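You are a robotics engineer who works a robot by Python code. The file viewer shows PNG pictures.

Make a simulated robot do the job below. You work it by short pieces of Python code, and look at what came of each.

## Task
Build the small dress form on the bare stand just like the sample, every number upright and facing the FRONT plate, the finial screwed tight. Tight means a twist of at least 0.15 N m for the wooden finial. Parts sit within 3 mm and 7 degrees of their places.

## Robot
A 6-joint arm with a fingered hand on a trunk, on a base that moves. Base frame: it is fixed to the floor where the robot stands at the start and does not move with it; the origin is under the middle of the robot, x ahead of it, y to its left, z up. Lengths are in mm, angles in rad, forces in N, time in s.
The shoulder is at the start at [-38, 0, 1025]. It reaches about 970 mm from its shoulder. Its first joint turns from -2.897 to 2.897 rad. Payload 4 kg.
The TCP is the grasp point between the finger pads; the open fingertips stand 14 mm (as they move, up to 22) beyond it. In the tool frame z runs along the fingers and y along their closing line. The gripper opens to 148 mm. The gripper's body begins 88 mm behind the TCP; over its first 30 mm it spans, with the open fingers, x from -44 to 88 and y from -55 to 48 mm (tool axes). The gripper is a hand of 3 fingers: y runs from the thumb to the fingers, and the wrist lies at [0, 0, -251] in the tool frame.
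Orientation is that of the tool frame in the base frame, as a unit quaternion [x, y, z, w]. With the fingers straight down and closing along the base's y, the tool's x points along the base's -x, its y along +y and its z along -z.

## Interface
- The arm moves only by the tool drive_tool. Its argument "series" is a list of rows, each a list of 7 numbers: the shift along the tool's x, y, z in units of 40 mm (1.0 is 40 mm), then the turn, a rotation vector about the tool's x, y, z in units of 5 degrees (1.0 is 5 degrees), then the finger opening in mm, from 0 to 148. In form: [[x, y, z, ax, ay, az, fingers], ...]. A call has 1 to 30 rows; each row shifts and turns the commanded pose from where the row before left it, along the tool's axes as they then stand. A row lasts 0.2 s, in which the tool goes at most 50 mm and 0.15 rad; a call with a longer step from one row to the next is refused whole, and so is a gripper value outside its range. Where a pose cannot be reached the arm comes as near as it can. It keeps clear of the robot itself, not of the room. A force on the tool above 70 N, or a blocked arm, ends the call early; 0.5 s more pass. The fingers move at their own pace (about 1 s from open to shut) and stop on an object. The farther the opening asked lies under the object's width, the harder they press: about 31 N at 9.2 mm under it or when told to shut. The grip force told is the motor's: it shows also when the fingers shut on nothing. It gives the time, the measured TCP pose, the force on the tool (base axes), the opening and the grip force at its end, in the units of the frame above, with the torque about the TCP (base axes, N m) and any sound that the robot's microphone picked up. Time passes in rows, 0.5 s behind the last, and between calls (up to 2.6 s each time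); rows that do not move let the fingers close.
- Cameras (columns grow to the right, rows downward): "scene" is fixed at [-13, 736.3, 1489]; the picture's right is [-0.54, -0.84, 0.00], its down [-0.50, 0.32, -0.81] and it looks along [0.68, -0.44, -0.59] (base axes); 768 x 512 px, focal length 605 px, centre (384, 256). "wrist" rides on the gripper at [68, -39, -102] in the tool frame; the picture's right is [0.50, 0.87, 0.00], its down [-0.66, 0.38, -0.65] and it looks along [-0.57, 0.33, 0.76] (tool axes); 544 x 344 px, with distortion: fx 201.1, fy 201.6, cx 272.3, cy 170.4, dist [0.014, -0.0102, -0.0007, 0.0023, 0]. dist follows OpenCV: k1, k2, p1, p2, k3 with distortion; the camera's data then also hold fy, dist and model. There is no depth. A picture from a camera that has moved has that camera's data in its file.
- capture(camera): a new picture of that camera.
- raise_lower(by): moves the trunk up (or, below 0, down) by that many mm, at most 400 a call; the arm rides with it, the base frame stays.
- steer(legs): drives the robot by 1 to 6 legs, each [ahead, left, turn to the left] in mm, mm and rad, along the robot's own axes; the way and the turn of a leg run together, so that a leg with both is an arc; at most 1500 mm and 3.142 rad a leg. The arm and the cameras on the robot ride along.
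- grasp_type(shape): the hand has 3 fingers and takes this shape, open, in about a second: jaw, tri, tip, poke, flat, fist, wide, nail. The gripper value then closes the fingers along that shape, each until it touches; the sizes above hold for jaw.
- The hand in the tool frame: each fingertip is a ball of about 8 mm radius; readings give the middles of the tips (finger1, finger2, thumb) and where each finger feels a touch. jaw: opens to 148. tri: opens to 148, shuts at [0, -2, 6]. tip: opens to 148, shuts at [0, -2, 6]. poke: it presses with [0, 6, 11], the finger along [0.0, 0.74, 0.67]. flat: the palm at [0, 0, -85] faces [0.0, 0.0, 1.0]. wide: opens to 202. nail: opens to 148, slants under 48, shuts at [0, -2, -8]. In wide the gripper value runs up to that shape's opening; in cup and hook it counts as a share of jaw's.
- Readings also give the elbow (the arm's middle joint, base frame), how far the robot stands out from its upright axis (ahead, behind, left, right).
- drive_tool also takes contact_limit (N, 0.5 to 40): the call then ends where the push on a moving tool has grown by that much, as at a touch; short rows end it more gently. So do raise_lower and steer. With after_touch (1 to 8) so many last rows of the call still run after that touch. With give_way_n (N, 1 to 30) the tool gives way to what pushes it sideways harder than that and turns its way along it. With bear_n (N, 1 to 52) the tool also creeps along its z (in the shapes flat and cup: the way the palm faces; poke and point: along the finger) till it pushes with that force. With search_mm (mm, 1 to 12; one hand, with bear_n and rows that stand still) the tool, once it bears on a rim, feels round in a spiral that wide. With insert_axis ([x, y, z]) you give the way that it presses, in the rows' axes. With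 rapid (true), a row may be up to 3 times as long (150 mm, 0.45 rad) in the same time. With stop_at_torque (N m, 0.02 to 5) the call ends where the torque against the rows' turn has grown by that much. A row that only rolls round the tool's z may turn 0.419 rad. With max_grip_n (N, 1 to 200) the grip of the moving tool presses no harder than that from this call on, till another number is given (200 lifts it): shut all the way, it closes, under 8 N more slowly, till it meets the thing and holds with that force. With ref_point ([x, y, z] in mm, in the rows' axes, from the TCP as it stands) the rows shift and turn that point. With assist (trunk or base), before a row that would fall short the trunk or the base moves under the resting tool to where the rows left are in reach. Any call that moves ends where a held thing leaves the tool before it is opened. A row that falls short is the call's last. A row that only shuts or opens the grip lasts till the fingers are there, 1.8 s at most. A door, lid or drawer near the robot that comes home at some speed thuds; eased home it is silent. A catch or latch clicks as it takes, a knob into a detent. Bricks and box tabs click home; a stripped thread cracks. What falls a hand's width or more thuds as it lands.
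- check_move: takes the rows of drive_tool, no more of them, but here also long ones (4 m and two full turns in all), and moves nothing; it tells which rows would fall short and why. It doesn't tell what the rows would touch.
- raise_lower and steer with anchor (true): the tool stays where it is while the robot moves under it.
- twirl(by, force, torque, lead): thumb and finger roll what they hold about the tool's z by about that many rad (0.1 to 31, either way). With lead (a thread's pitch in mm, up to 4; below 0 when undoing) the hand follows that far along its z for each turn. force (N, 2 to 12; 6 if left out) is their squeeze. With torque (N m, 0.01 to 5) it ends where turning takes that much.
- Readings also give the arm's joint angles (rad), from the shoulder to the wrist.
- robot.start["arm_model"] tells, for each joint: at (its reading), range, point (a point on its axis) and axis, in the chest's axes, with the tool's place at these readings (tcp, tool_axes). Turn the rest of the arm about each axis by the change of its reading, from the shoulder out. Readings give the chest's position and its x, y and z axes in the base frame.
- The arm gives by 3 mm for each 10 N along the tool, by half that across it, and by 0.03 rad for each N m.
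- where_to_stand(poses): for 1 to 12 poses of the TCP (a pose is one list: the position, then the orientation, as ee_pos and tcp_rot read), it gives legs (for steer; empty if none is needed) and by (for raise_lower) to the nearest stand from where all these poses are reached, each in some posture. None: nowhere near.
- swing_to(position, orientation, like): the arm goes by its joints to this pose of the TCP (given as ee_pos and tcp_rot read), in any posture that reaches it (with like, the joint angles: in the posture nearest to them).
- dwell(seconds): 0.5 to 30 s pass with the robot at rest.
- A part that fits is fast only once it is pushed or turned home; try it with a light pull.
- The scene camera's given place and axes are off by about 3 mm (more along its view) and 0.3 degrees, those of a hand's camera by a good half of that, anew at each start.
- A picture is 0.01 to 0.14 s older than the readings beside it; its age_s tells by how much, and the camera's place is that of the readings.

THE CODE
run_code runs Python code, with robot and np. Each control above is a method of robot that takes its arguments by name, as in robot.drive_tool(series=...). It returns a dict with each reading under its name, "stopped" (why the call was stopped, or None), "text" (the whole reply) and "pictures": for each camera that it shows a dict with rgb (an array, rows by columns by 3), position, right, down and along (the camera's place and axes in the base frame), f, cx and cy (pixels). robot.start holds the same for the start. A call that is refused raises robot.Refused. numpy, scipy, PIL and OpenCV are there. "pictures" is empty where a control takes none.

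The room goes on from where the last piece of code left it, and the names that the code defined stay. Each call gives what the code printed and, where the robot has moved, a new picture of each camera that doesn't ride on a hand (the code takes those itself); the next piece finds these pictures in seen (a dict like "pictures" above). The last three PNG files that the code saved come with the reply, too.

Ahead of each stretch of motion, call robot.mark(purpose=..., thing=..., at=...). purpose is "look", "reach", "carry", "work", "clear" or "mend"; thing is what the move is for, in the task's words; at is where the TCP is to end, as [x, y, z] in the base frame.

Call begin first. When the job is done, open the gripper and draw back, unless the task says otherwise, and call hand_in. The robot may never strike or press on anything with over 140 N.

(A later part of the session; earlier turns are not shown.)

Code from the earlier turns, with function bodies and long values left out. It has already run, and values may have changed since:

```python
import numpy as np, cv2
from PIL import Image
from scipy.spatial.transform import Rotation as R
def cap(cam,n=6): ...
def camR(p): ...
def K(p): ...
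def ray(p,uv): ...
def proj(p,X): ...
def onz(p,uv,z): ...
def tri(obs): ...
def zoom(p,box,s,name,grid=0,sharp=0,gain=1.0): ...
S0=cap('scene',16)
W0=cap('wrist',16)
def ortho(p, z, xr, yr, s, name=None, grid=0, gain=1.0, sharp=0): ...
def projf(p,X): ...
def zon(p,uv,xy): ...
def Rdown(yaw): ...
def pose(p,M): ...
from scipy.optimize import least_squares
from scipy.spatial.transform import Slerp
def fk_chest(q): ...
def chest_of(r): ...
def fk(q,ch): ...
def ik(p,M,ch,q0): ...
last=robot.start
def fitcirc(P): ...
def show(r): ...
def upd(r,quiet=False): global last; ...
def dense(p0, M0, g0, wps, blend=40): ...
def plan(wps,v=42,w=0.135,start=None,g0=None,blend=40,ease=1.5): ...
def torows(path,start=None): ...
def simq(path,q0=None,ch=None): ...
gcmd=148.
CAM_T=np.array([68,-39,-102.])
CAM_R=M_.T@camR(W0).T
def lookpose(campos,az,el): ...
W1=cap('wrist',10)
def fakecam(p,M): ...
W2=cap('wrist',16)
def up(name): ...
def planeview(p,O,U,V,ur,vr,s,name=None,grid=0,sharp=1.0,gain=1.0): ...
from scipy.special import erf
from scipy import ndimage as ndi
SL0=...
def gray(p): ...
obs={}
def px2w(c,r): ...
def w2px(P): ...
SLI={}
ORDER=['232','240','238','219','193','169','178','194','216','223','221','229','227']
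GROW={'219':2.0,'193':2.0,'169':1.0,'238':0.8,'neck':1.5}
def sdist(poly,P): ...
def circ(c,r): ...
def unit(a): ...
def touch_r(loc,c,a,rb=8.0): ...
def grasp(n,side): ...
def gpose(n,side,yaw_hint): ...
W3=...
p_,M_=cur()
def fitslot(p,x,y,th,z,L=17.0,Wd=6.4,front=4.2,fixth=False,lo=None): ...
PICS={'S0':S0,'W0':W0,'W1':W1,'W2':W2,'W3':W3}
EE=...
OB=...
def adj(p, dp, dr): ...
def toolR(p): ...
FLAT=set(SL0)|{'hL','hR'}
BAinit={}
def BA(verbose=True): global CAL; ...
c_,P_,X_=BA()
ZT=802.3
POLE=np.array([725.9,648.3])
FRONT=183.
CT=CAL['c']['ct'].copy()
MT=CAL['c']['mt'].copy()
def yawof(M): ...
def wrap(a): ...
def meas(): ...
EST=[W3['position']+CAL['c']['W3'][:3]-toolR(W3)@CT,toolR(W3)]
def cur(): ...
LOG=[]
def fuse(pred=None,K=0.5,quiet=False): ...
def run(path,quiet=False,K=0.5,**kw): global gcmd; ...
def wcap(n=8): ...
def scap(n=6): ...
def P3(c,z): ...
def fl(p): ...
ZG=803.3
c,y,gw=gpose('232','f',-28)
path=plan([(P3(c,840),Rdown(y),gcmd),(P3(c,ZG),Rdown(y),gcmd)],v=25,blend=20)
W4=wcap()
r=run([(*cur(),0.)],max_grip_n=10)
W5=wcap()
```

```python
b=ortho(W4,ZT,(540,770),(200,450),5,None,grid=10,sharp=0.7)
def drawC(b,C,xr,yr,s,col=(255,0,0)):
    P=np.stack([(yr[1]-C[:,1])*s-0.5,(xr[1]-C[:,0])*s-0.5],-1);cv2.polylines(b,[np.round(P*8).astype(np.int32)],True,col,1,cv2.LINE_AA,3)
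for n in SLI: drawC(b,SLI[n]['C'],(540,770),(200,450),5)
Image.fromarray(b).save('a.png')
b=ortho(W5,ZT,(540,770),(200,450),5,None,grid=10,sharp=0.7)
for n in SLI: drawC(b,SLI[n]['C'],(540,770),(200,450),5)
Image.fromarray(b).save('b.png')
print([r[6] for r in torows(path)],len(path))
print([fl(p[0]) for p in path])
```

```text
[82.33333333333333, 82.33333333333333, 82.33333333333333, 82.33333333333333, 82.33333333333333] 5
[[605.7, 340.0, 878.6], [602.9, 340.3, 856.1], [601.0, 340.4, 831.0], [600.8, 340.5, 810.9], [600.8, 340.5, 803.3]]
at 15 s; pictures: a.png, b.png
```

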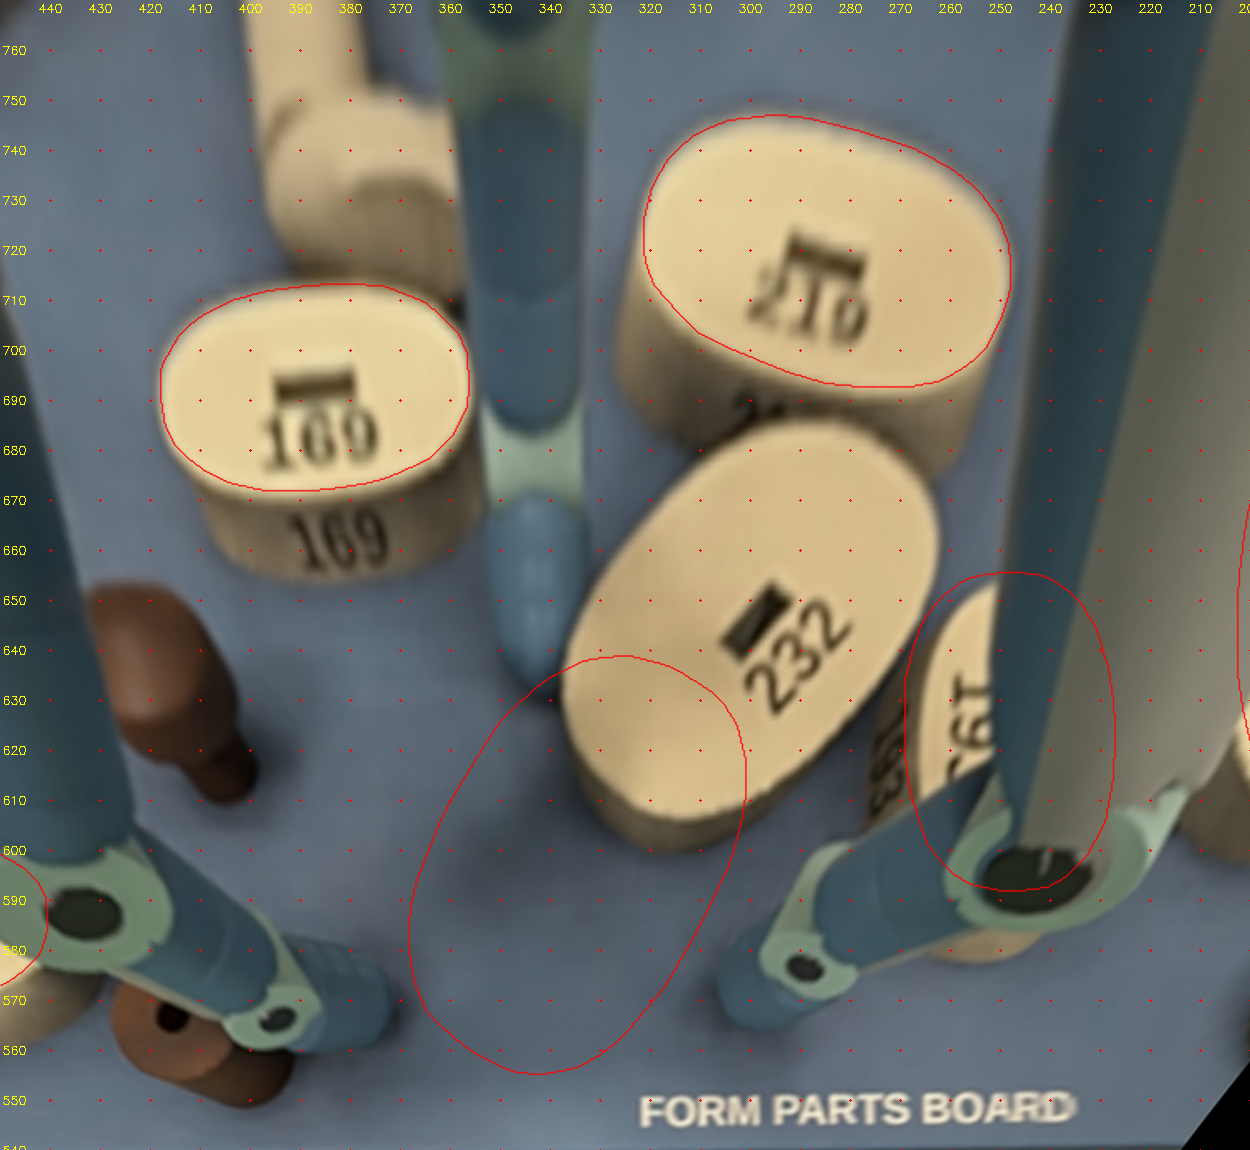

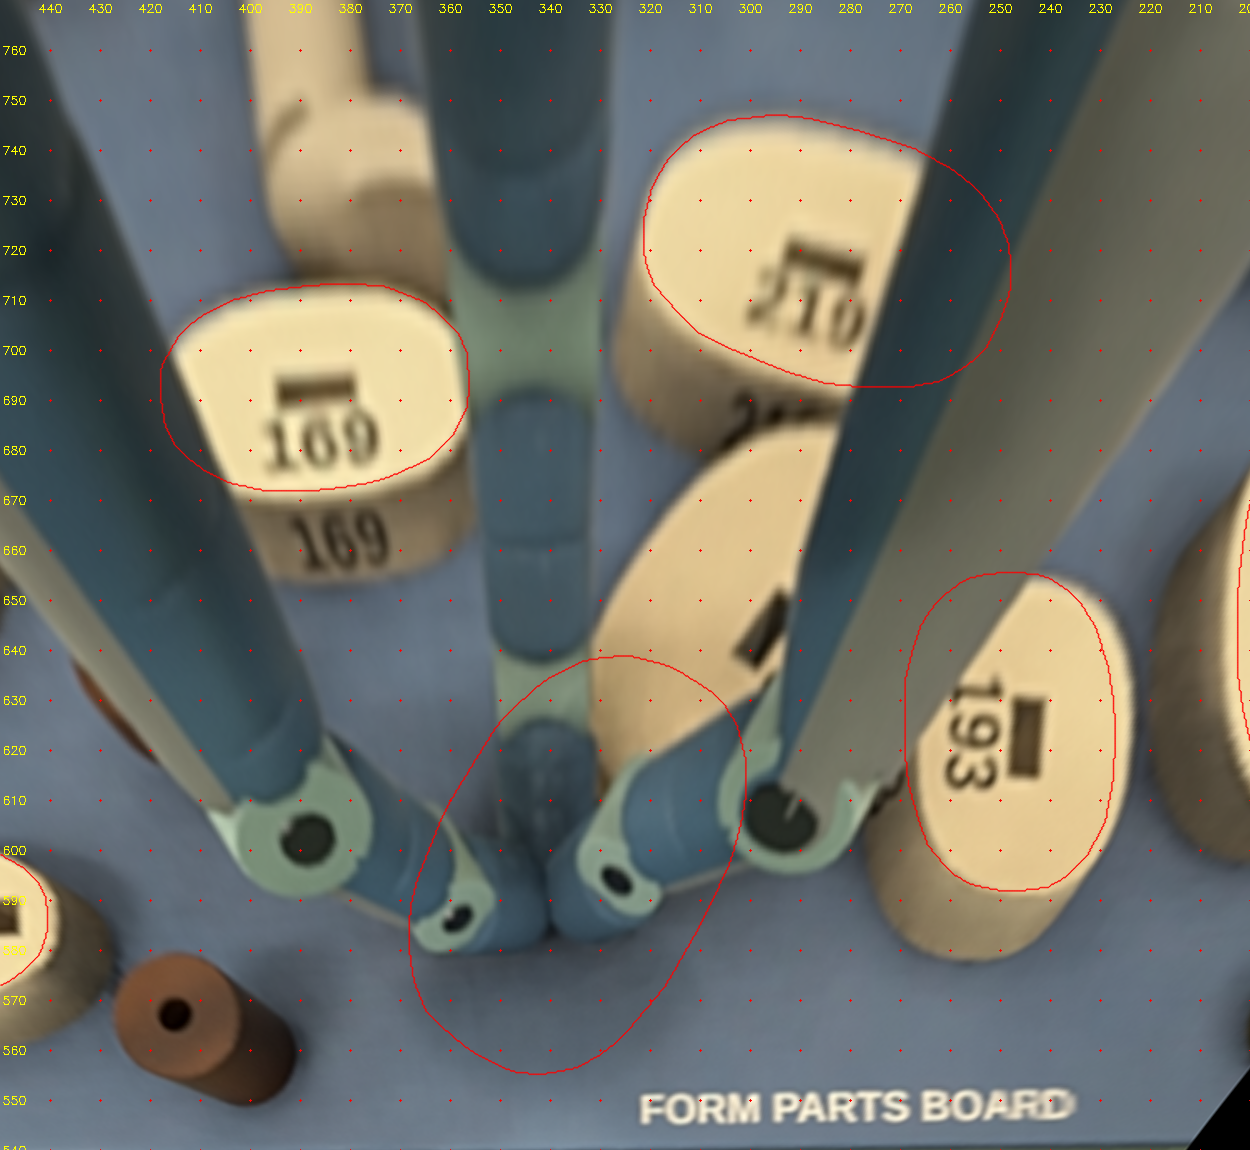

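```python
def toolcam(p):
    q=dict(p);C=CAM_R@R.from_rotvec(MT[3:]).as_matrix();q['position']=CT+MT[:3];q['right'],q['down'],q['along']=C.T;return q
e1=np.array([np.cos(np.pi/6),np.sin(np.pi/6),0]);n1=np.array([0.5,-np.cos(np.pi/6),0])
ims=[]
for W,r in ((W1,82),(W4,49),(W5,9)):
    b=planeview(toolcam(W),n1*0,e1,(0,0,-1),(-10,110),(-25,80),5,None,grid=10)
    cv2.circle(b,(int((r+10)*5),int((80+6)*5)),int(9.6*5),(255,255,0),1);ims.append(b)
Image.fromarray(np.hstack(ims)).save('a.png')
for W,pts in ((W1,[(420,92),(434.5,143.5)]),(W4,[(376,108),(426,144)]),(W5,[(305,136),(346.5,159.5)])):
    q=toolcam(W)
    for uv in pts:
        r=ray(q,uv);t=(9-q['position']@n1)/(r@n1);X=q['position']+t*r;print('pin r %.1f z %.1f'%(X@e1,X[2]),end=' | ')
    print()
```

```text
pin r 78.7 z -14.7 | pin r 67.4 z -46.3 | 
pin r 61.6 z -11.6 | pin r 65.5 z -45.1 | 
pin r 25.8 z -7.2 | pin r 40.4 z -37.6 |
at 15 s; pictures: a.png
```

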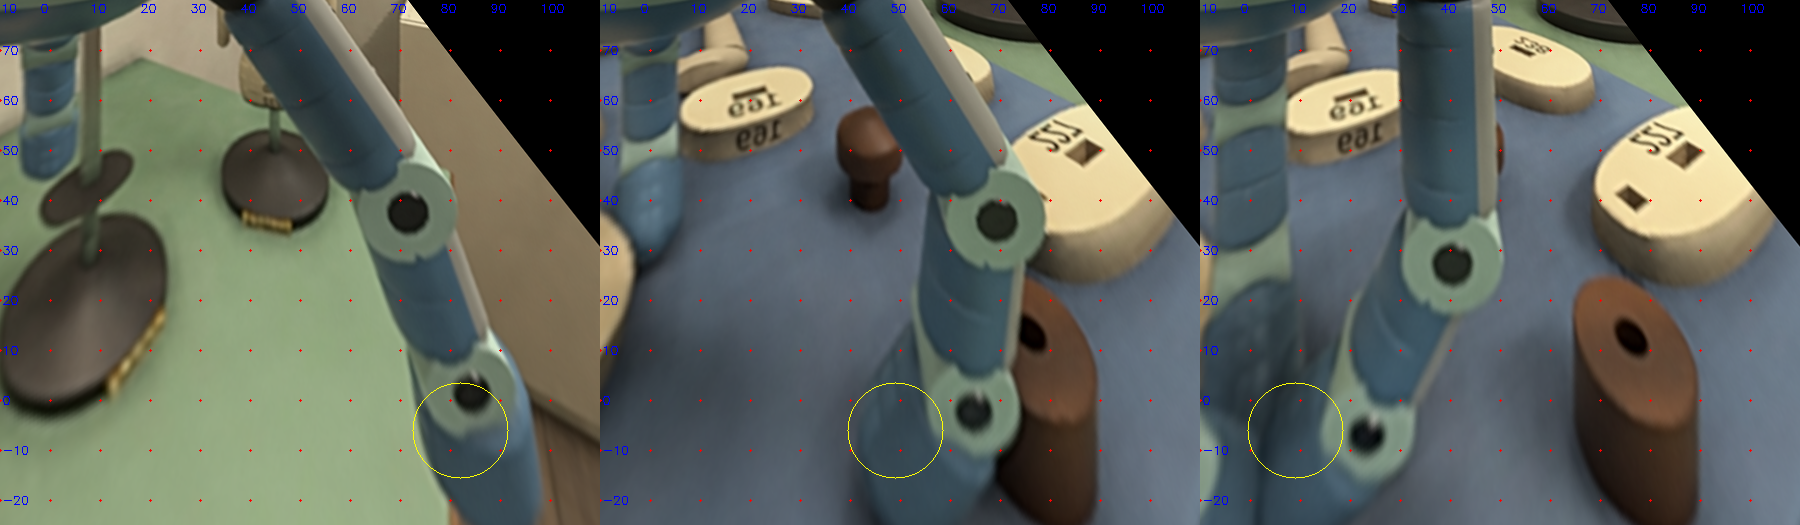

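```python
ZM=788.7;ZG=804.8;RB=9.6
def fing(r):
    # tip, last joint, middle joint, root as (radius, z) in the tool frame
    k=[9,30,49,82]
    return np.array([(r,6),(np.interp(r,k,[25.8,46,61.6,78.7]),np.interp(r,k,[-7.2,-8.5,-11.6,-14.7])),(np.interp(r,k,[40.4,56,65.5,67.4]),np.interp(r,k,[-37.6,-41,-45.1,-46.3])),(40,-88)])
def fingpts(r,n=6,links=2):
    F=fing(r);return np.vstack([F[i]+(F[i+1]-F[i])*np.linspace(0,1,n)[:,None] for i in range(links)])
def worldC(s): f=unit(s['th']);return s['c']+s['loc'][:,:1]*f+s['loc'][:,1:]*np.array([-f[1],f[0]])
def setpose(n,c,th): SLI[n]['c']=np.array(c,float);SLI[n]['th']=th;SLI[n]['C']=worldC(SLI[n])
def resamp(loc,N=120,H=8):
    a=np.arctan2(loc[:,1],loc[:,0]);r=np.hypot(*loc.T);A=np.array([np.cos(k*a) for k in range(H+1)]).T
    co=np.linalg.lstsq(A,r,rcond=None)[0];t=np.linspace(0,2*np.pi,N,endpoint=False);rr=np.array([np.cos(k*t) for k in range(H+1)]).T@co
    return np.c_[rr*np.cos(t),rr*np.sin(t)]
for n in SLI: SLI[n]['loc']=resamp(SLI[n]['loc']);setpose(n,SLI[n]['c'],SLI[n]['th'])
def fmask(W,P):
    # True where a world point is hidden by (or next to) a finger or the palm
    q=toolcam(W);Pt=(P-W['tcp'])@W['M'];d=Pt-q['position'];L=np.linalg.norm(d,axis=1);d=d/L[:,None];hid=np.zeros(len(P),bool)
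    for t in W['tips']:
        r=np.hypot(t[0],t[1]);u=np.array(t[:2])/r
        for a,z in fingpts(r,8,3):
            c=np.r_[a*u,z]-q['position'];s=np.minimum(d@c,L);hid|=np.linalg.norm(c-d*s[:,None],axis=1)<12.0
    uv=projf(q,Pt);return hid|(uv[:,1]>270)|(uv[:,1]<3)|(uv[:,0]<3)|(uv[:,0]>540)
_wcap=wcap
def wcap(n=8):
    w=_wcap(n);w['tips']=np.array(last['fingertips']);return w
def edges(W,C,z,span=4.0):
    T=np.roll(C,-1,0)-np.roll(C,1,0);N=np.c_[T[:,1],-T[:,0]];N/=np.linalg.norm(N,axis=1,keepdims=True)
    if ((C-C.mean(0))*N).sum()<0: N=-N
    s=np.arange(-span-1.5,span+1.51,0.25);P=C[:,None]+N[:,None]*s[None,:,None]
    uv=projf(W,np.c_[P.reshape(-1,2),np.full(P.size//2,z)]).reshape(len(C),-1,2).astype(np.float32)
    I=cv2.remap(W['rgb'][...,0].astype(np.float32),uv[...,0],uv[...,1],cv2.INTER_CUBIC)
    g=-ndi.gaussian_filter1d(I,2.5,axis=1,order=1)[:,6:-6];k=g.argmax(1);ok=(k>0)&(k<g.shape[1]-1)&(g.max(1)>1.5)&(I[:,0]>165)
    E=C+N*s[6:-6][k][:,None]
    if 'tips' in W: ok&=~fmask(W,np.c_[E,np.full(len(E),z)])
    return E,N,ok
def fitout(W,n,c,th,z,span=4.0,learn=False):
    loc=SLI[n]['loc'];v=np.array([c[0],c[1],th,0.])
    for it in range(4):
        C=worldC(dict(c=v[:2],th=v[2],loc=loc));E,N,ok=edges(W,C,z,span if it<2 else 2.5)
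        f=lambda u:np.r_[(((worldC(dict(c=u[:2],th=u[2],loc=loc))-E)*N).sum(1)+u[3])[ok],u[3]*0.5]
        r=least_squares(f,v,loss='cauchy',f_scale=0.5);v=r.x
    if learn:
        f_=unit(v[2]);d=E[ok][np.abs(r.fun[:-1])<1.5]-v[:2];return v,int(ok.sum()),float(np.median(np.abs(r.fun))),np.c_[d@f_,d@np.array([-f_[1],f_[0]])]
    return v,int(ok.sum()),float(np.median(np.abs(r.fun)))
W4['tips']=np.array([[41.3,24.7,5.9],[-42.5,24,6.6],[-.2,-48.7,5.8]]);W5['tips']=np.array(last['fingertips'])
print(fitout(W4,'232',(645.5,298.5),230,ZT));print(fitout(W5,'232',(644.5,296.5),236,ZT));print(fitout(W5,'193',(623,245),88,ZT))
v=fitout(W5,'232',(644.5,296.5),236,ZT)[0];setpose('232',v[:2],v[2])
v=fitout(W5,'193',(623,245),88,ZT)[0];setpose('193',v[:2],v[2])
OBST={'cyl':(circ((563.6,409),11.3),22.5),'fin':(circ((625,415),12.5),31),'brass':(circ((569,166.5),14.5),8),
 'arm1':(np.array([(727,397),(726,356),(752,354),(753,377),(869,392),(869,406)]),23),'arm2':(np.array([(742,82),(785,82),(785,106),(765,106),(756,219),(740,219)]),23)}
LEFT=ORDER+['neck']
def clearance(n,c,yaw,r,zg=None):
    zg=zg or ZG;fp=fingpts(r);Pxy=np.vstack([c+fp[:,:1]*unit(yaw+k) for k in (30,150,270)]);H=np.tile(zg-fp[:,1]-ZM,3);out={}
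    for m,(poly,h,g) in {**{m:(SLI[m]['C'],14,1.5*GROW.get(m,0.3)) for m in LEFT if m!=n},**{m:(o[0],o[1],0) for m,o in OBST.items() if m!=n}}.items():
        if np.linalg.norm(poly.mean(0)-c)>190: continue
        out[m]=np.hypot(np.maximum(sdist(poly,Pxy)-g,0),np.maximum(H-h,0)).min()-RB
    m=min(out,key=out.get) if out else None
    return (out[m],m) if out else (99,None)
def equal(n,yaw):
    s=SLI[n];rb=RB-0.7+GROW.get(n,0);C=s['C']
    f=lambda v:sdist(C,np.array([v[:2]+v[2]*unit(yaw+k) for k in (30,150,270)]))-rb
    v=least_squares(f,[s['c'][0],s['c'][1],np.hypot(*s['loc'].T).mean()+7],diff_step=1e-4).x
    tips=np.array([v[:2]+v[2]*unit(yaw+k) for k in (30,150,270)])
    near=C[[np.linalg.norm(C-t,axis=1).argmin() for t in tips]];N=tips-near;N/=np.linalg.norm(N,axis=1,keepdims=True)
    cs=np.array([N[i]@unit(yaw+k) for i,k in enumerate((30,150,270))])
    return v[:2],v[2],cs
def options(n,step=10,gap=6.0):
    for d in range(0,120,step):
        yaw=SLI[n]['th']-30+d;c,r,cs=equal(n,yaw);ro=r+gap/cs.min();cl=clearance(n,c,yaw,ro)
        print(n,'d',d,'yaw %.0f'%wrap(yaw),c,'r %.1f open %.1f'%(r,ro),'slant',np.degrees(np.arccos(np.clip(cs,-1,1))).round(),'clear %.1f %s'%cl)
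options('232')
```

```text
(array([645.25, 298.93, 229.54,   0.31]), 111, 0.17308981758549744)
(array([644.01, 296.8 , 234.98,  -0.12]), 36, 0.1254865263703826)
(array([622.75, 244.54,  85.58,   0.1 ]), 72, 0.10105334483344686)
232 d 0 yaw -155 [648.84 303.69] r 43.0 open 49.5 slant [ 0. 21. 21.] clear -9.6 219
232 d 10 yaw -145 [643.85 305.96] r 42.7 open 49.5 slant [14. 28. 14.] clear -9.6 193
232 d 20 yaw -135 [639.57 305.95] r 42.2 open 49.0 slant [20. 29. 12.] clear -9.6 193
232 d 30 yaw -125 [636.69 304.21] r 42.0 open 48.6 slant [24. 22.  3.] clear -9.6 193
232 d 40 yaw -115 [635.46 301.31] r 42.3 open 49.3 slant [30. 19.  2.] clear -9.6 193
232 d 50 yaw -105 [636.74 297.22] r 43.1 open 50.9 slant [40. 12. 19.] clear -9.6 193
232 d 60 yaw -95 [641.12 292.69] r 43.6 open 50.5 slant [29.  0. 29.] clear -4.7 193
232 d 70 yaw -85 [646.88 290.11] r 43.1 open 50.9 slant [19. 12. 40.] clear 9.0 193
232 d 80 yaw -75 [651.16 290.31] r 42.3 open 49.3 slant [ 2. 19. 30.] clear -3.3 219
232 d 90 yaw -65 [653.47 292.45] r 42.0 open 48.6 slant [ 3. 22. 24.] clear -9.6 219
232 d 100 yaw -55 [654.12 295.75] r 42.2 open 49.0 slant [12. 29. 20.] clear -9.6 219
232 d 110 yaw -45 [652.67 299.78] r 42.7 open 49.5 slant [14. 28. 14.] clear -9.6 219
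at 15 s; pictures: none, as the robot has not moved
```

```python
def check(path,verbose=False):
    Q,E=simq(path)
    if verbose: print(Q[::3])
    print('rows',len(path),'ik err %.1f'%E.max(),'q end',Q[-1],'max dq',np.abs(np.diff(np.vstack([last['joint angles'],Q]),axis=0)).max().round(2))
    return E.max()<1.0
def overlay(W,z,cen,half,name,s=7,polys=(),pts=()):
    xr=(cen[0]-half,cen[0]+half);yr=(cen[1]-half,cen[1]+half)
    b=ortho(W,z,xr,yr,s,None,grid=10,sharp=0.7)
    for C in polys: drawC(b,C,xr,yr,s)
    for C in pts: drawC(b,C,xr,yr,s,(0,255,255))
    if name: Image.fromarray(b).save(name)
    return b
def tipcircs(c,yaw,r): return [circ(c+r*unit(yaw+k),RB) for k in (30,150,270)]
yaw=-86;c,r,cs=equal('232',yaw);go=86.
p0,M0=cur()
path=plan([(p0+[0,0,40],M0,0.,20),(P3(c,875),Rdown(yaw),go)],v=35)
check(path)
robot.mark(purpose='mend',thing='slice 232',at=fl(P3(c,ZG)))
run(path)
W6=wcap();v,k,e=fitout(W6,'232',SLI['232']['c'],SLI['232']['th'],ZT);print(v,k,e);setpose('232',v[:2],v[2])
for n in ('193','219','221'): print(n,SLI[n]['c'],SLI[n]['th'],fitout(W6,n,SLI[n]['c'],SLI[n]['th'],ZT))
c,r,cs=equal('232',yaw);print(c,r,cs,clearance('232',c,yaw,go/2+8))
overlay(W6,ZT,c,85,'a.png',polys=[SLI[n]['C'] for n in LEFT],pts=tipcircs(c,yaw,go/2+8))
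```

```text
rows 11 ik err 0.0 q end [ 0.09  0.15  0.    2.1   0.03  0.7  -0.18] max dq 0.11
time_s=18.1; stopped=None; ee_pos=[646.9, 290.5, 872.9]; ft_force=[-0.9, 0.3, 0.0]; wrist_torque=[-0.02, -0.01, 0.01]; gripper_width=85.5; grasp_force=0.2; fingertips=[[44.4, 25.0, 6.1], [-44.0, 25.1, 6.5], [-0.3, -51.6, 5.6]]; joint angles=[0.087, 0.155, 0.0, 2.103, 0.023, 0.7, -0.182]
    {"joints allow a turn about the tool's z of": [3.142, -2.793]}
   off plan [ 0.21  0.4  -1.8 ] [-0.05  0.1   0.17] ee-cam [ 0.71 -0.29 -0.6 ]
[646.31 296.05 234.34   0.61] 120 0.13088677818576366
193 [622.75 244.54] 85.58073643533355 (array([624.23, 243.34,  85.65,   0.69]), 94, 0.08207212275424725)
219 [719.65 284.52] 163.49574510064966 (array([721.33, 284.28, 162.97,   0.55]), 95, 0.1904755066388662)
221 [648.5 178.5] 266.8080547830193 (array([648.85, 178.7 , 266.75,   0.83]), 120, 0.15061560514425032)
[648.92 289.38] 43.10153051169397 [0.93 0.98 0.79] (np.float64(8.906654266089541), '219')
at 18 s; pictures: scene, a.png
```

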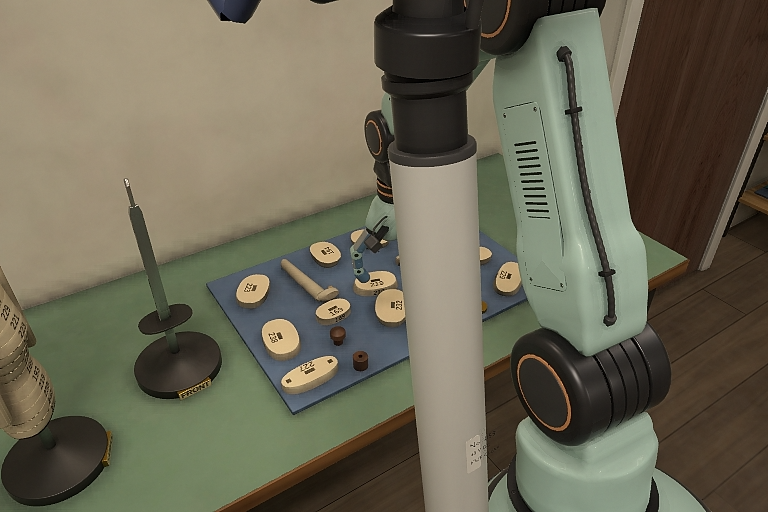

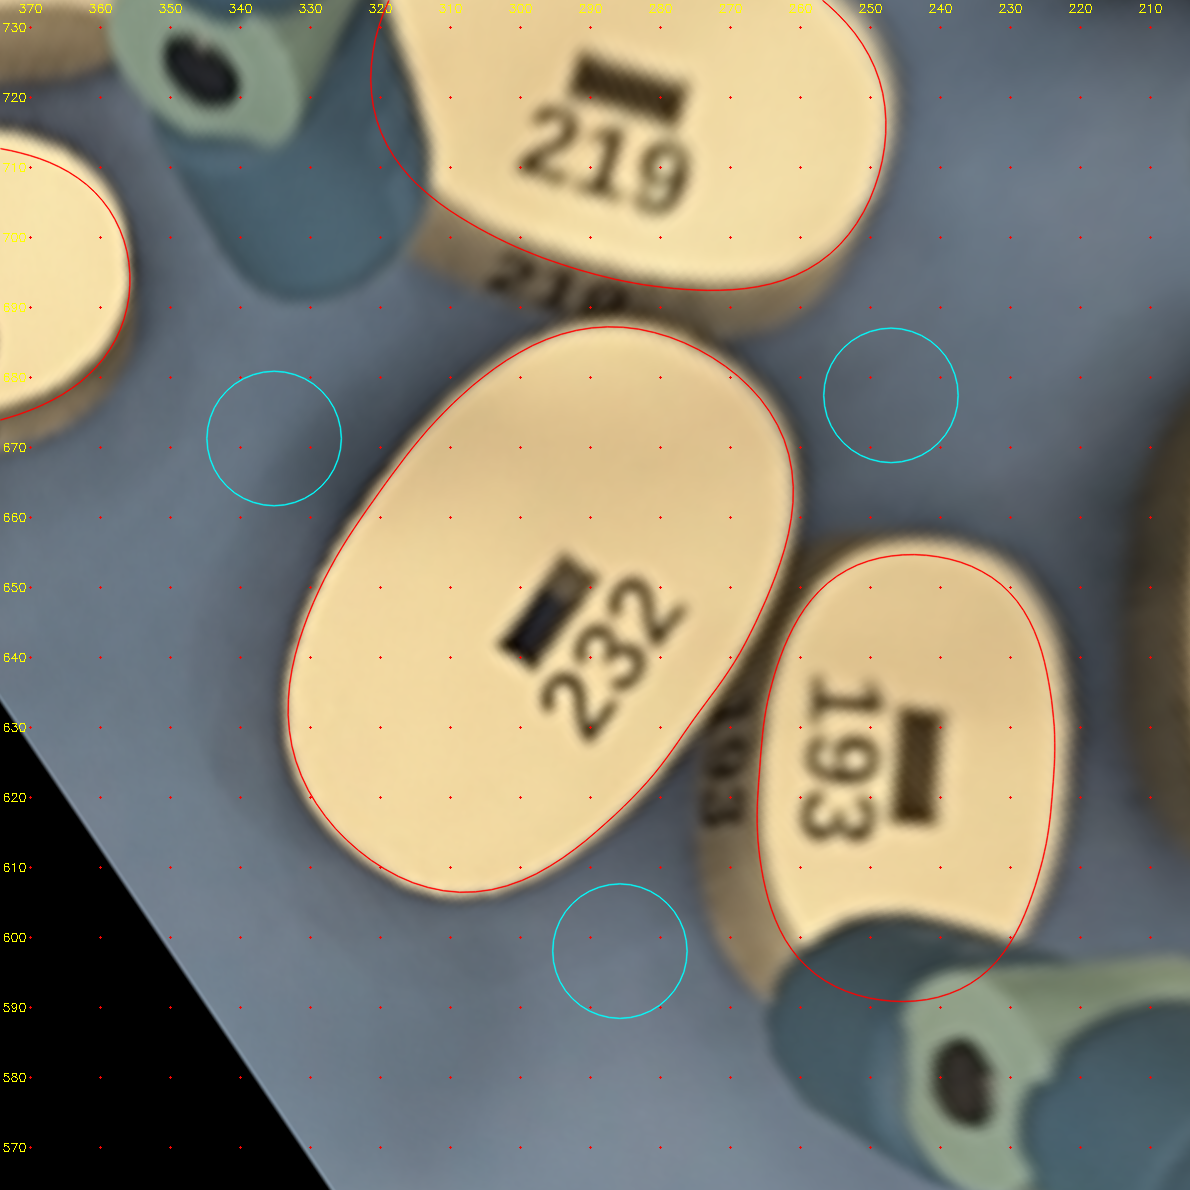

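```python
EST[0][2]-=0.6
cc=c+np.array([-1.0,0.0])
robot.mark(purpose='mend',thing='slice 232',at=fl(P3(cc,ZG)))
path=plan([(P3(cc,840),Rdown(yaw),go),(P3(cc,ZG),Rdown(yaw),go)],v=12,blend=15,ease=0)
r=run(path,contact_limit=3,K=0.3)
W7=wcap();f7=fitout(W7,'232',SLI['232']['c'],SLI['232']['th'],ZT);print(f7)
if not r['stopped'] and np.linalg.norm(f7[0][:2]-SLI['232']['c'])<4:
    r=run([(*cur(),0.)],max_grip_n=10,K=0)
    print(r['text'])
W8=wcap();zoom(W8,(0,0,544,344),3,'b.png',sharp=1.0)
```

```text
time_s=21.8; stopped=stopped in row 6: the force on the tool changed by as much as was asked; the commanded pose now lies on the row's line, as far along as the tool got; ee_pos=[647.5, 289.4, 803.9]; ft_force=[-0.2, 0.2, 1.3]; wrist_torque=[0.03, -0.01, -0.02]; gripper_width=85.6; grasp_force=0.0; fingertips=[[44.4, 25.0, 6.1], [-44.0, 25.1, 6.5], [-0.3, -51.6, 5.6]]; joint angles=[0.089, 0.305, 0.0, 2.131, 0.033, 0.52, -0.195]
    {'touch': [[43.5, 26.7, 14.7], None, None], "joints allow a turn about the tool's z of": [3.142, -2.793], 'stopped in row 6': "the force on the tool changed by as much as was asked; the commanded pose now lies on the row's line, as far along as the tool got"}
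(array([645.69, 296.52, 234.23,   0.5 ]), 120, 0.007223881867046866)
at 22 s; pictures: scene, b.png
```

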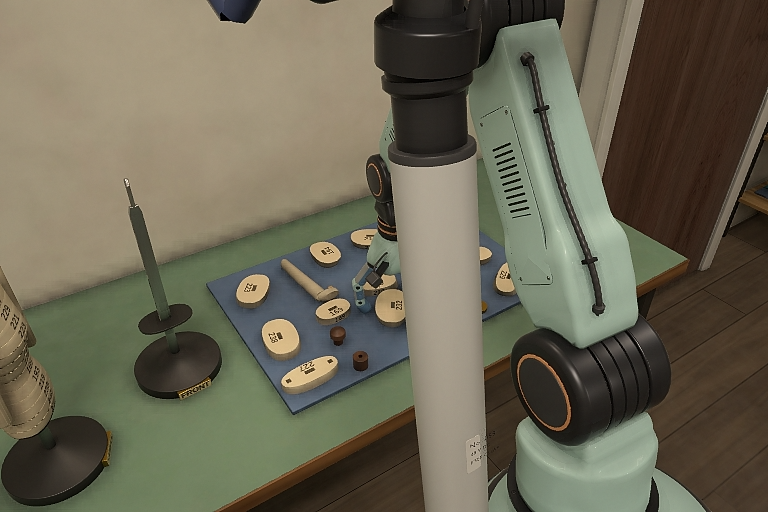

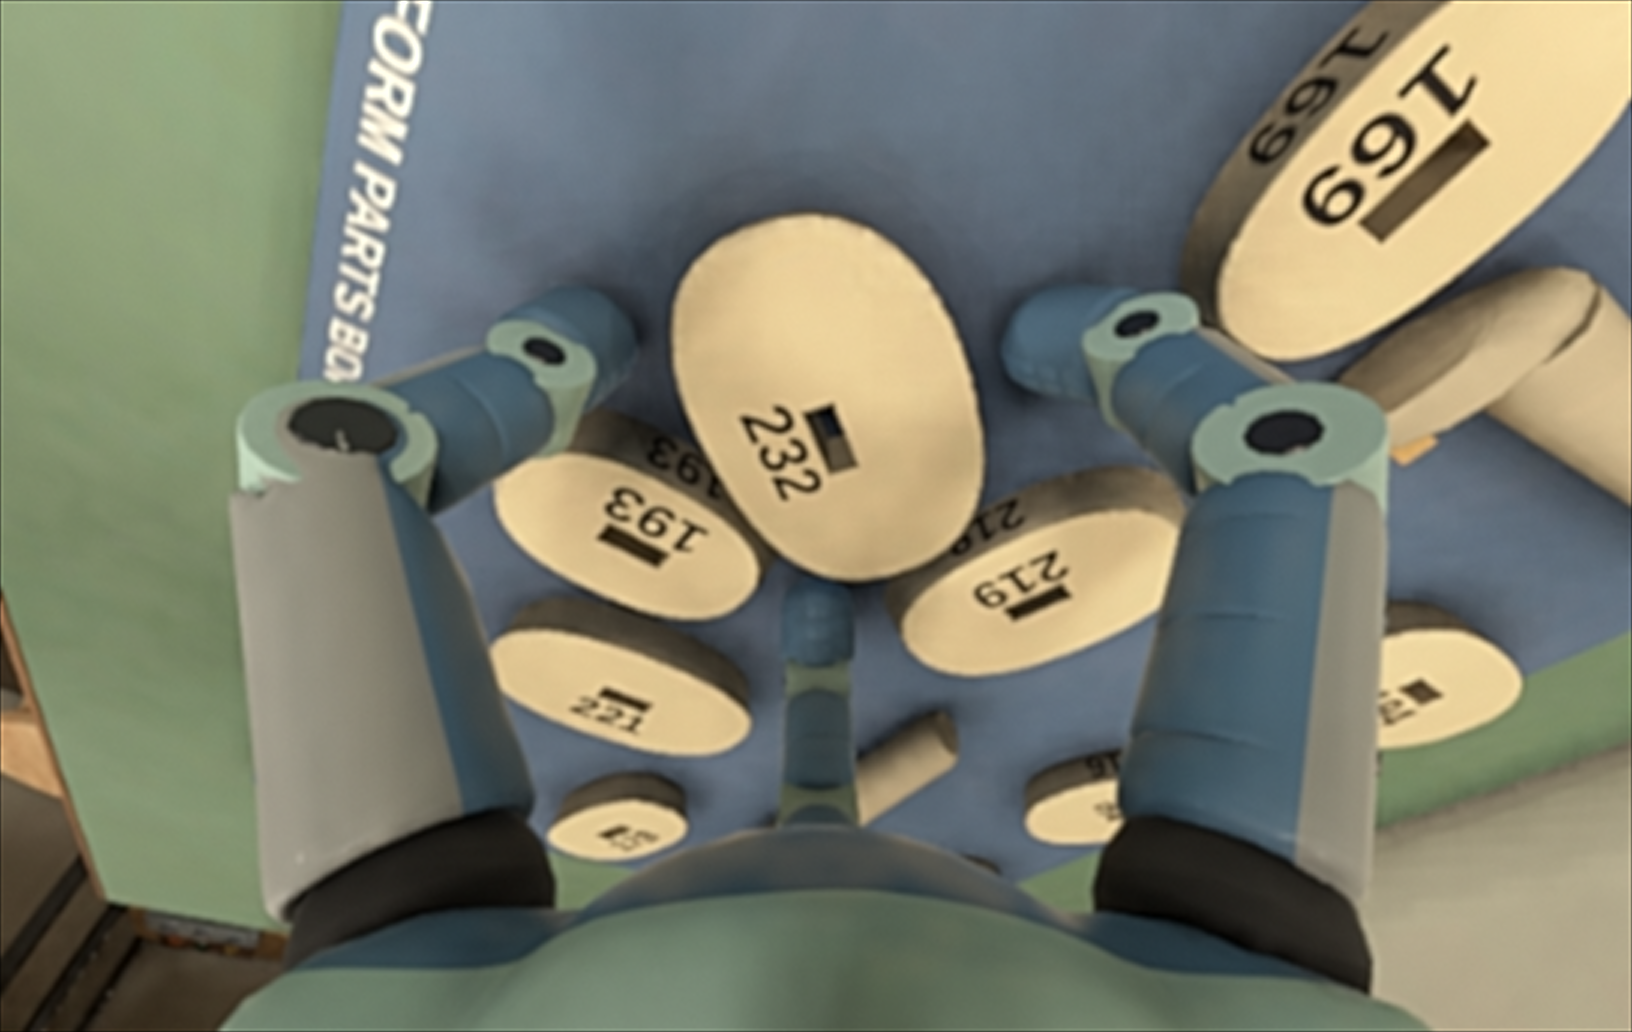

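```python
def edges(W,C,z,span=4.0):
    T=np.roll(C,-1,0)-np.roll(C,1,0);N=np.c_[T[:,1],-T[:,0]];N/=np.linalg.norm(N,axis=1,keepdims=True)
    if ((C-C.mean(0))*N).sum()<0: N=-N
    s=np.arange(-span-1.5,span+1.51,0.25);P=C[:,None]+N[:,None]*s[None,:,None]
    uv=projf(W,np.c_[P.reshape(-1,2),np.full(P.size//2,z)]).reshape(len(C),-1,2).astype(np.float32)
    I=cv2.remap(W['rgb'][...,0].astype(np.float32),uv[...,0],uv[...,1],cv2.INTER_CUBIC)
    g=-ndi.gaussian_filter1d(I,2.5,axis=1,order=1)[:,6:-6];k=g.argmax(1);ok=(k>0)&(k<g.shape[1]-1)&(g.max(1)>1.5)&(I[:,0]>160)
    kk=np.clip(k,1,g.shape[1]-2);i=np.arange(len(k));a,b,c=g[i,kk-1],g[i,kk],g[i,kk+1];sub=np.clip(0.5*(a-c)/(a-2*b+c-1e-9),-1,1)
    E=C+N*(s[6:-6][kk]+0.25*sub)[:,None]
    if 'tips' in W: ok&=~fmask(W,np.c_[E,np.full(len(E),z)])
    return E,N,ok
print(cur()[0],fitout(W7,'232',SLI['232']['c'],SLI['232']['th'],ZT),fitslot(W7,645.7,296.5,234,ZT))
p0,M0=cur()
r=run([(p0+[0,0,0.8],M0,0.)],max_grip_n=10,K=0.2)
W8=wcap();zoom(W8,(130,40,410,260),5,'b.png',sharp=1.0)
print(cur()[0],fitout(W8,'232',SLI['232']['c'],SLI['232']['th'],ZT))
```

```text
[647.75 288.9  804.85] (array([645.69, 296.51, 234.29,   0.51]), 120, 0.08261459585537123) (array([646.14, 296.11, 234.25, 201.56, 141.99,   0.7 ,  -3.27, -38.49]), np.float64(9.59389863988534))
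time_s=23.3; stopped=None; ee_pos=[647.3, 289.0, 802.8]; ft_force=[0.7, -0.1, 0.3]; wrist_torque=[-0.01, 0.0, -0.04]; gripper_width=61.4; grasp_force=9.9; fingertips=[[36.3, 21.5, 5.8], [-32.7, 18.3, 5.1], [-0.2, -34.9, 4.3]]; joint angles=[0.091, 0.305, 0.0, 2.133, 0.033, 0.52, -0.197]
    {'touch': [[31.7, 18.0, 4.7], [-27.3, 17.3, 3.6], [2.8, -30.9, 5.0]], "joints allow a turn about the tool's z of": [3.142, -2.793]}
   off plan [-0.57 -0.39 -2.  ] [0.03 0.07 0.08] ee-cam [ 0.23  0.98 -1.7 ]
[647.64 288.82 805.25] (array([646.04, 297.6 , 231.3 ,   0.95]), 86, 0.07898626460297586)
at 23 s; pictures: scene, b.png
```

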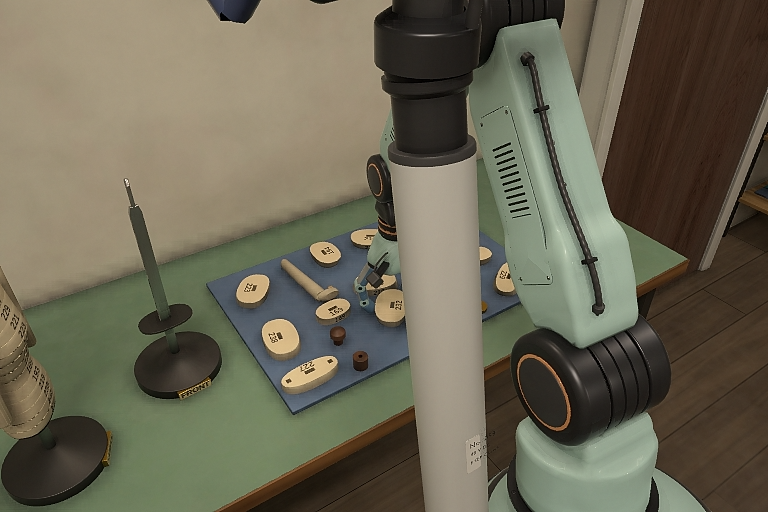

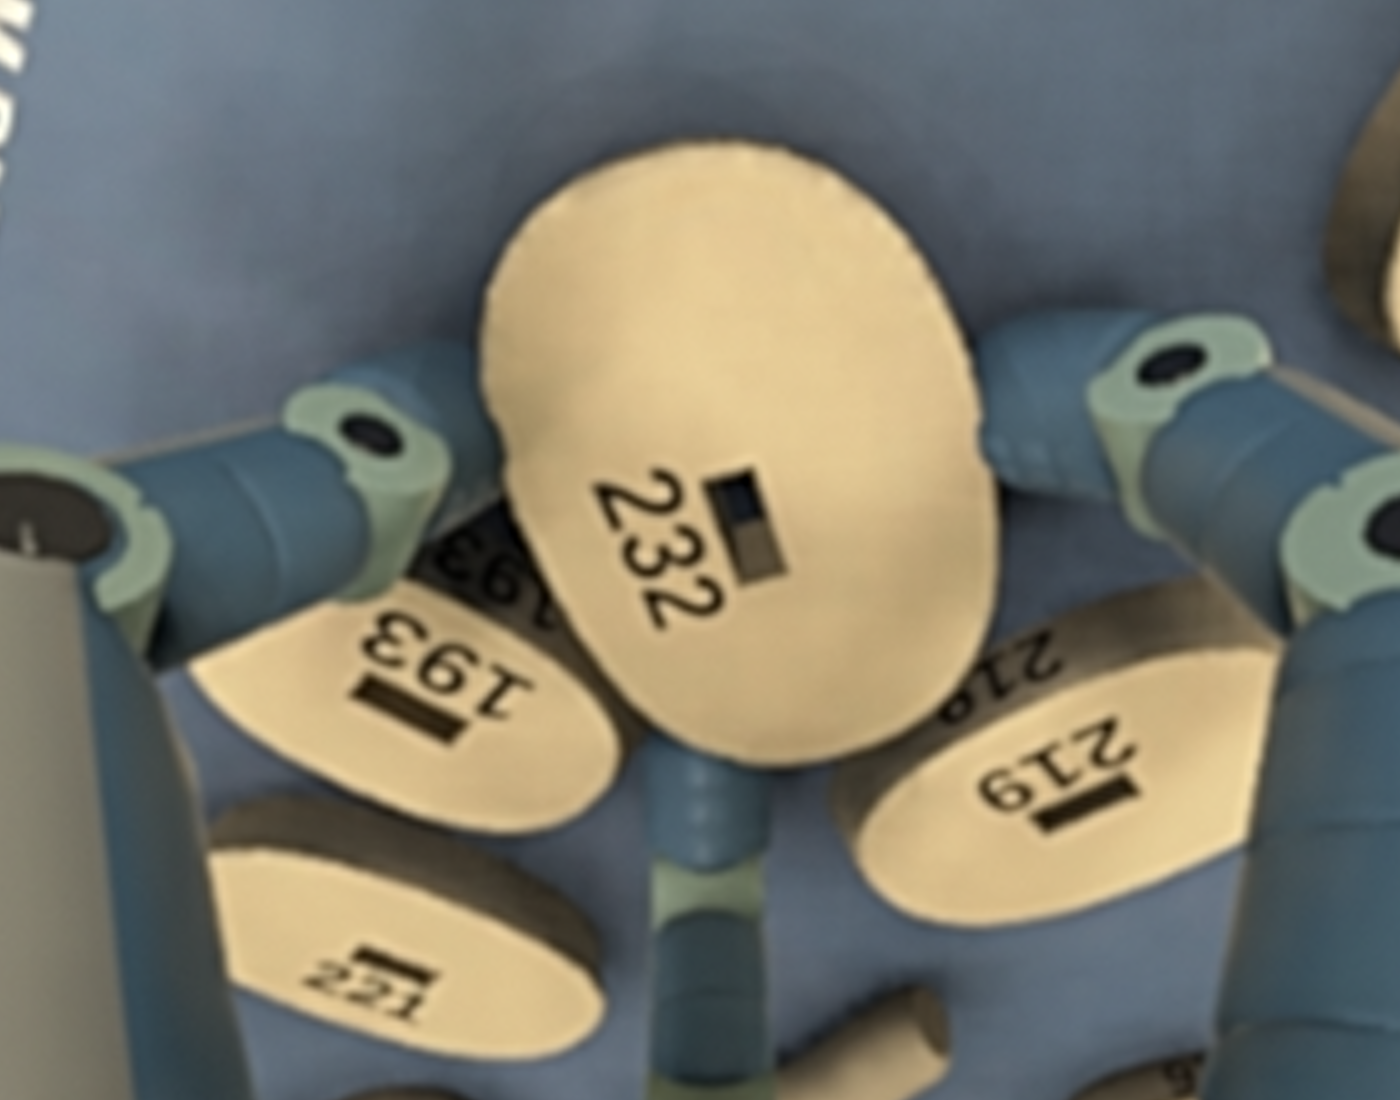

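```python
def learn(W,n,z=None):
    z=z or ZT;s=SLI[n];v,k,e,pts=fitout(W,n,s['c'],s['th'],z,learn=True)
    sl,_=fitslot(W,v[0],v[1],v[2],z,fixth=True);d=(sl[:2]-v[:2])@unit(v[2])
    old=s['loc']+v[3]*s['loc']/np.linalg.norm(s['loc'],axis=1,keepdims=True)
    allp=np.vstack([pts]*6+[old]);best=None
    # symmetric about the slot's short axis
    new=resamp(allp-[d,0],H=10);s['loc']=new;setpose(n,v[:2]+d*unit(v[2]),v[2])
    v2,k2,e2=fitout(W,n,s['c'],s['th'],z);setpose(n,v2[:2],v2[2])
    print(' learn',n,v2,k2,round(e2,2),'slot off along %.2f across %.2f'%(d,(sl[:2]-v[:2])@unit(v[2]+90)))
def Rz(a): return R.from_euler('z',a,degrees=True).as_matrix()
def fit3d(W,n,c,Ms,zsig=1.5,tsig=3.0):
    # c: slot centre on the top face, Ms: slice axes (x front, z up), both in the base frame
    loc=np.c_[SLI[n]['loc'],np.zeros(len(SLI[n]['loc']))];c=np.array(c,float);c0=c.copy();M0=Ms.copy();v=np.zeros(6)
    T=np.roll(loc,-1,0)-np.roll(loc,1,0);Nl=np.c_[T[:,1],-T[:,0],T[:,2]];Nl/=np.linalg.norm(Nl,axis=1,keepdims=True)
    Rm=lambda u:R.from_rotvec(np.radians(u[3:])).as_matrix()@M0
    for it in range(5):
        span=5 if it<2 else 2.5;s=np.arange(-span-1.5,span+1.51,0.25);C=c0+v[:3]+loc@Rm(v).T;N=Nl@Rm(v).T
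        P=C[:,None]+N[:,None]*s[None,:,None];uv=projf(W,P.reshape(-1,3)).reshape(len(C),-1,2).astype(np.float32)
        I=cv2.remap(W['rgb'][...,0].astype(np.float32),uv[...,0],uv[...,1],cv2.INTER_CUBIC)
        g=-ndi.gaussian_filter1d(I,2.5,axis=1,order=1)[:,6:-6];k=g.argmax(1);ok=(k>0)&(k<g.shape[1]-1)&(g.max(1)>1.2)&(I[:,0]>120)
        kk=np.clip(k,1,g.shape[1]-2);i=np.arange(len(k));a,b,cc=g[i,kk-1],g[i,kk],g[i,kk+1];sub=np.clip(0.5*(a-cc)/(a-2*b+cc-1e-9),-1,1)
        E=C+N*(s[6:-6][kk]+0.25*sub)[:,None];ok&=~fmask(W,E)
        eu=projf(W,E);tu=projf(W,E+np.cross(Rm(v)[:,2],N))-eu;nu=np.c_[tu[:,1],-tu[:,0]];nu/=np.linalg.norm(nu,axis=1,keepdims=True)
        f=lambda u:np.r_[((projf(W,c0+u[:3]+loc@Rm(u).T)-eu)*nu).sum(1)[ok],u[2]/zsig,u[3]/tsig,u[4]/tsig]
        r=least_squares(f,v,loss='cauchy',f_scale=0.7);v=r.x
    return c0+v[:3],Rm(v),int(ok.sum()),float(np.median(np.abs(r.fun)))
def desc(c,Ms): return '%s th %.1f tilt %s'%(c,np.degrees(np.arctan2(Ms[1,0],Ms[0,0]))%360,np.degrees(Ms[:2,2]))
def inhand(W,n,first=False):
    global HOLD
    if first: c,Ms=P3(SLI[n]['c'],ZT),Rz(SLI[n]['th'])
    else: c,Ms=W['tcp']+W['M']@HOLD[0],W['M']@HOLD[1]
    c,Ms,k,e=fit3d(W,n,c,Ms);HOLD=(W['M'].T@(c-W['tcp']),W['M'].T@Ms)
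    print(' held',n,desc(c,Ms),k,round(e,2),'in tool',HOLD[0]);return c,Ms
def toolfor(c,th,level=1.0):
    # tool pose that puts the held slot at c, facing th
    M=Rz(th)@HOLD[1].T
    if level<1:
        M0=Rdown(yawof(M));M=Slerp([0,1],R.from_matrix(np.array([M0,M])))(level).as_matrix()
    return np.array(c,float)-M@HOLD[0],M
learn(W7,'232');inhand(W8,'232',True)
ZTIP=1119.
def carry(n,dy=None,level=0.0,zup=ZTIP+14.3+7,go=True):
    p0,M0=cur();pt,Mt=toolfor(P3(POLE,zup),FRONT,level);y0=yawof(M0);d=wrap(yawof(Mt)-y0)
    if dy is not None: d=dy+wrap(d-dy)
    u=pt[:2]-p0[:2];L=np.linalg.norm(u);u/=L
    a=p0+[0,0,60];b=P3(pt[:2]-u*min(130,L*0.6),pt[2]+6);m=(a+b)/2+[0,0,25]
    path=plan([(a,Rdown(y0+0.02*d),0.,35),(m,Rdown(y0+0.45*d),0.,90),(b,Rdown(y0+0.86*d),0.,60),(pt,Mt,0.)],v=44,w=0.142)
    near=[p[0][2] for p in path if np.linalg.norm(p[0][:2]-POLE)<100];print(' lowest near pole %.0f'%min(near))
    if check(path) and go:
        robot.mark(purpose='carry',thing='slice '+n if n!='neck' else 'neck base',at=fl(pt-[0,0,100]));return run(path)
    return path
path=carry('232',go=False);print(robot.check_move(series=torows(path))['text'])
```

```text
learn 232 [645.66 296.46 234.25   0.  ] 120 0.04 slot off along 0.06 across 0.60
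 held 232 [645.65 298.38 803.89] th 231.8 tilt [1.32 0.7 ] 90 0.09 in tool [ 9.67 -1.29  1.36]
 lowest near pole 1142
rows 14 ik err 0.0 q end [-0.66  0.42  0.    0.89 -0.12  1.68  1.41] max dq 0.17
every row is in reach
fingertips at the last pose, as now bent (base frame): [[761.0, 651.0, 1136.0], [710.0, 605.0, 1137.0], [696.0, 665.0, 1137.0]]
at 23 s; pictures: scene
```

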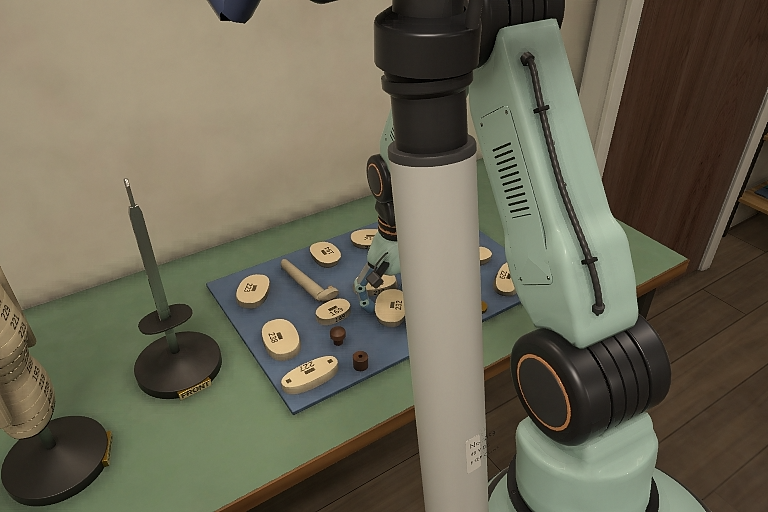

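```python
r=carry('232')
W9=wcap();c9,M9=inhand(W9,'232')
def drawP(b,p,X,box,s,col=(255,0,0),closed=False):
    uv=(projf(p,X)-box[:2]+0.5)*s-0.5;cv2.polylines(b,[np.round(uv*8).astype(np.int32)],closed,col,1,cv2.LINE_AA,3)
def slotbox(c,Ms,L=17,Wd=6.4): return c+np.array([[1,1,0],[1,-1,0],[-1,-1,0],[-1,1,0]])*[Wd/2,L/2,0]@Ms.T
def barlines(b,p,box,s,z0=881,z1=1068):
    for a in (-2.8,2.8):
        for l in (-8,8):
            q=POLE+a*unit(FRONT)+l*unit(FRONT+90);drawP(b,p,np.array([P3(q,z) for z in np.linspace(z0,z1,10)]),box,s,(0,255,255))
def viewhold(W,n,c,Ms,name,box=(170,0,380,230),s=5,z0=881):
    box=np.array(box);b=zoom(W,box,s,None,sharp=0.8)
    drawP(b,W,c+np.c_[SLI[n]['loc'],np.zeros(120)]@Ms.T,box,s,closed=True);drawP(b,W,slotbox(c,Ms),box,s,closed=True);barlines(b,W,box,s,z0,1010)
    if name: Image.fromarray(b).save(name)
    return b
viewhold(W9,'232',c9,M9,'a.png')
S9=scap();box=np.array((70,120,190,240));b=zoom(S9,box,8,None)
drawP(b,S9,c9+np.c_[SLI['232']['loc'],np.zeros(120)]@M9.T,box,8,closed=True);drawP(b,S9,slotbox(c9,M9),box,8,closed=True);drawP(b,S9,np.array([P3(POLE,1077),P3(POLE,ZTIP)]),box,8,(0,255,255))
Image.fromarray(b).save('b.png')
```

```text
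lowest near pole 1142
rows 14 ik err 0.0 q end [-0.66  0.42  0.    0.89 -0.12  1.68  1.41] max dq 0.17
time_s=26.6; stopped=None; ee_pos=[719.6, 640.1, 1140.1]; ft_force=[0.6, 0.3, 0.1]; wrist_torque=[0.01, 0.0, -0.02]; gripper_width=58.7; grasp_force=10.1; fingertips=[[37.2, 21.4, 6.2], [-31.2, 20.0, 5.1], [0.0, -33.0, 4.9]]; joint angles=[-0.661, 0.426, 0.0, 0.89, -0.117, 1.674, 1.414]
    {'touch': [[32.7, 18.3, 4.7], [-25.8, 18.3, 4.1], [3.4, -29.0, 4.9]], "joints allow a turn about the tool's z of": [1.571, -4.363]}
   off plan [ 0.37 -0.3  -1.4 ] [ 0.04 -0.41  0.06] ee-cam [-1.57 -0.24 -0.33]
 held 232 [ 727.69  648.36 1139.19] th 184.3 tilt [1.88 0.35] 85 0.18 in tool [10.95 -0.29  1.8 ]
at 27 s; pictures: scene, a.png, b.png
```

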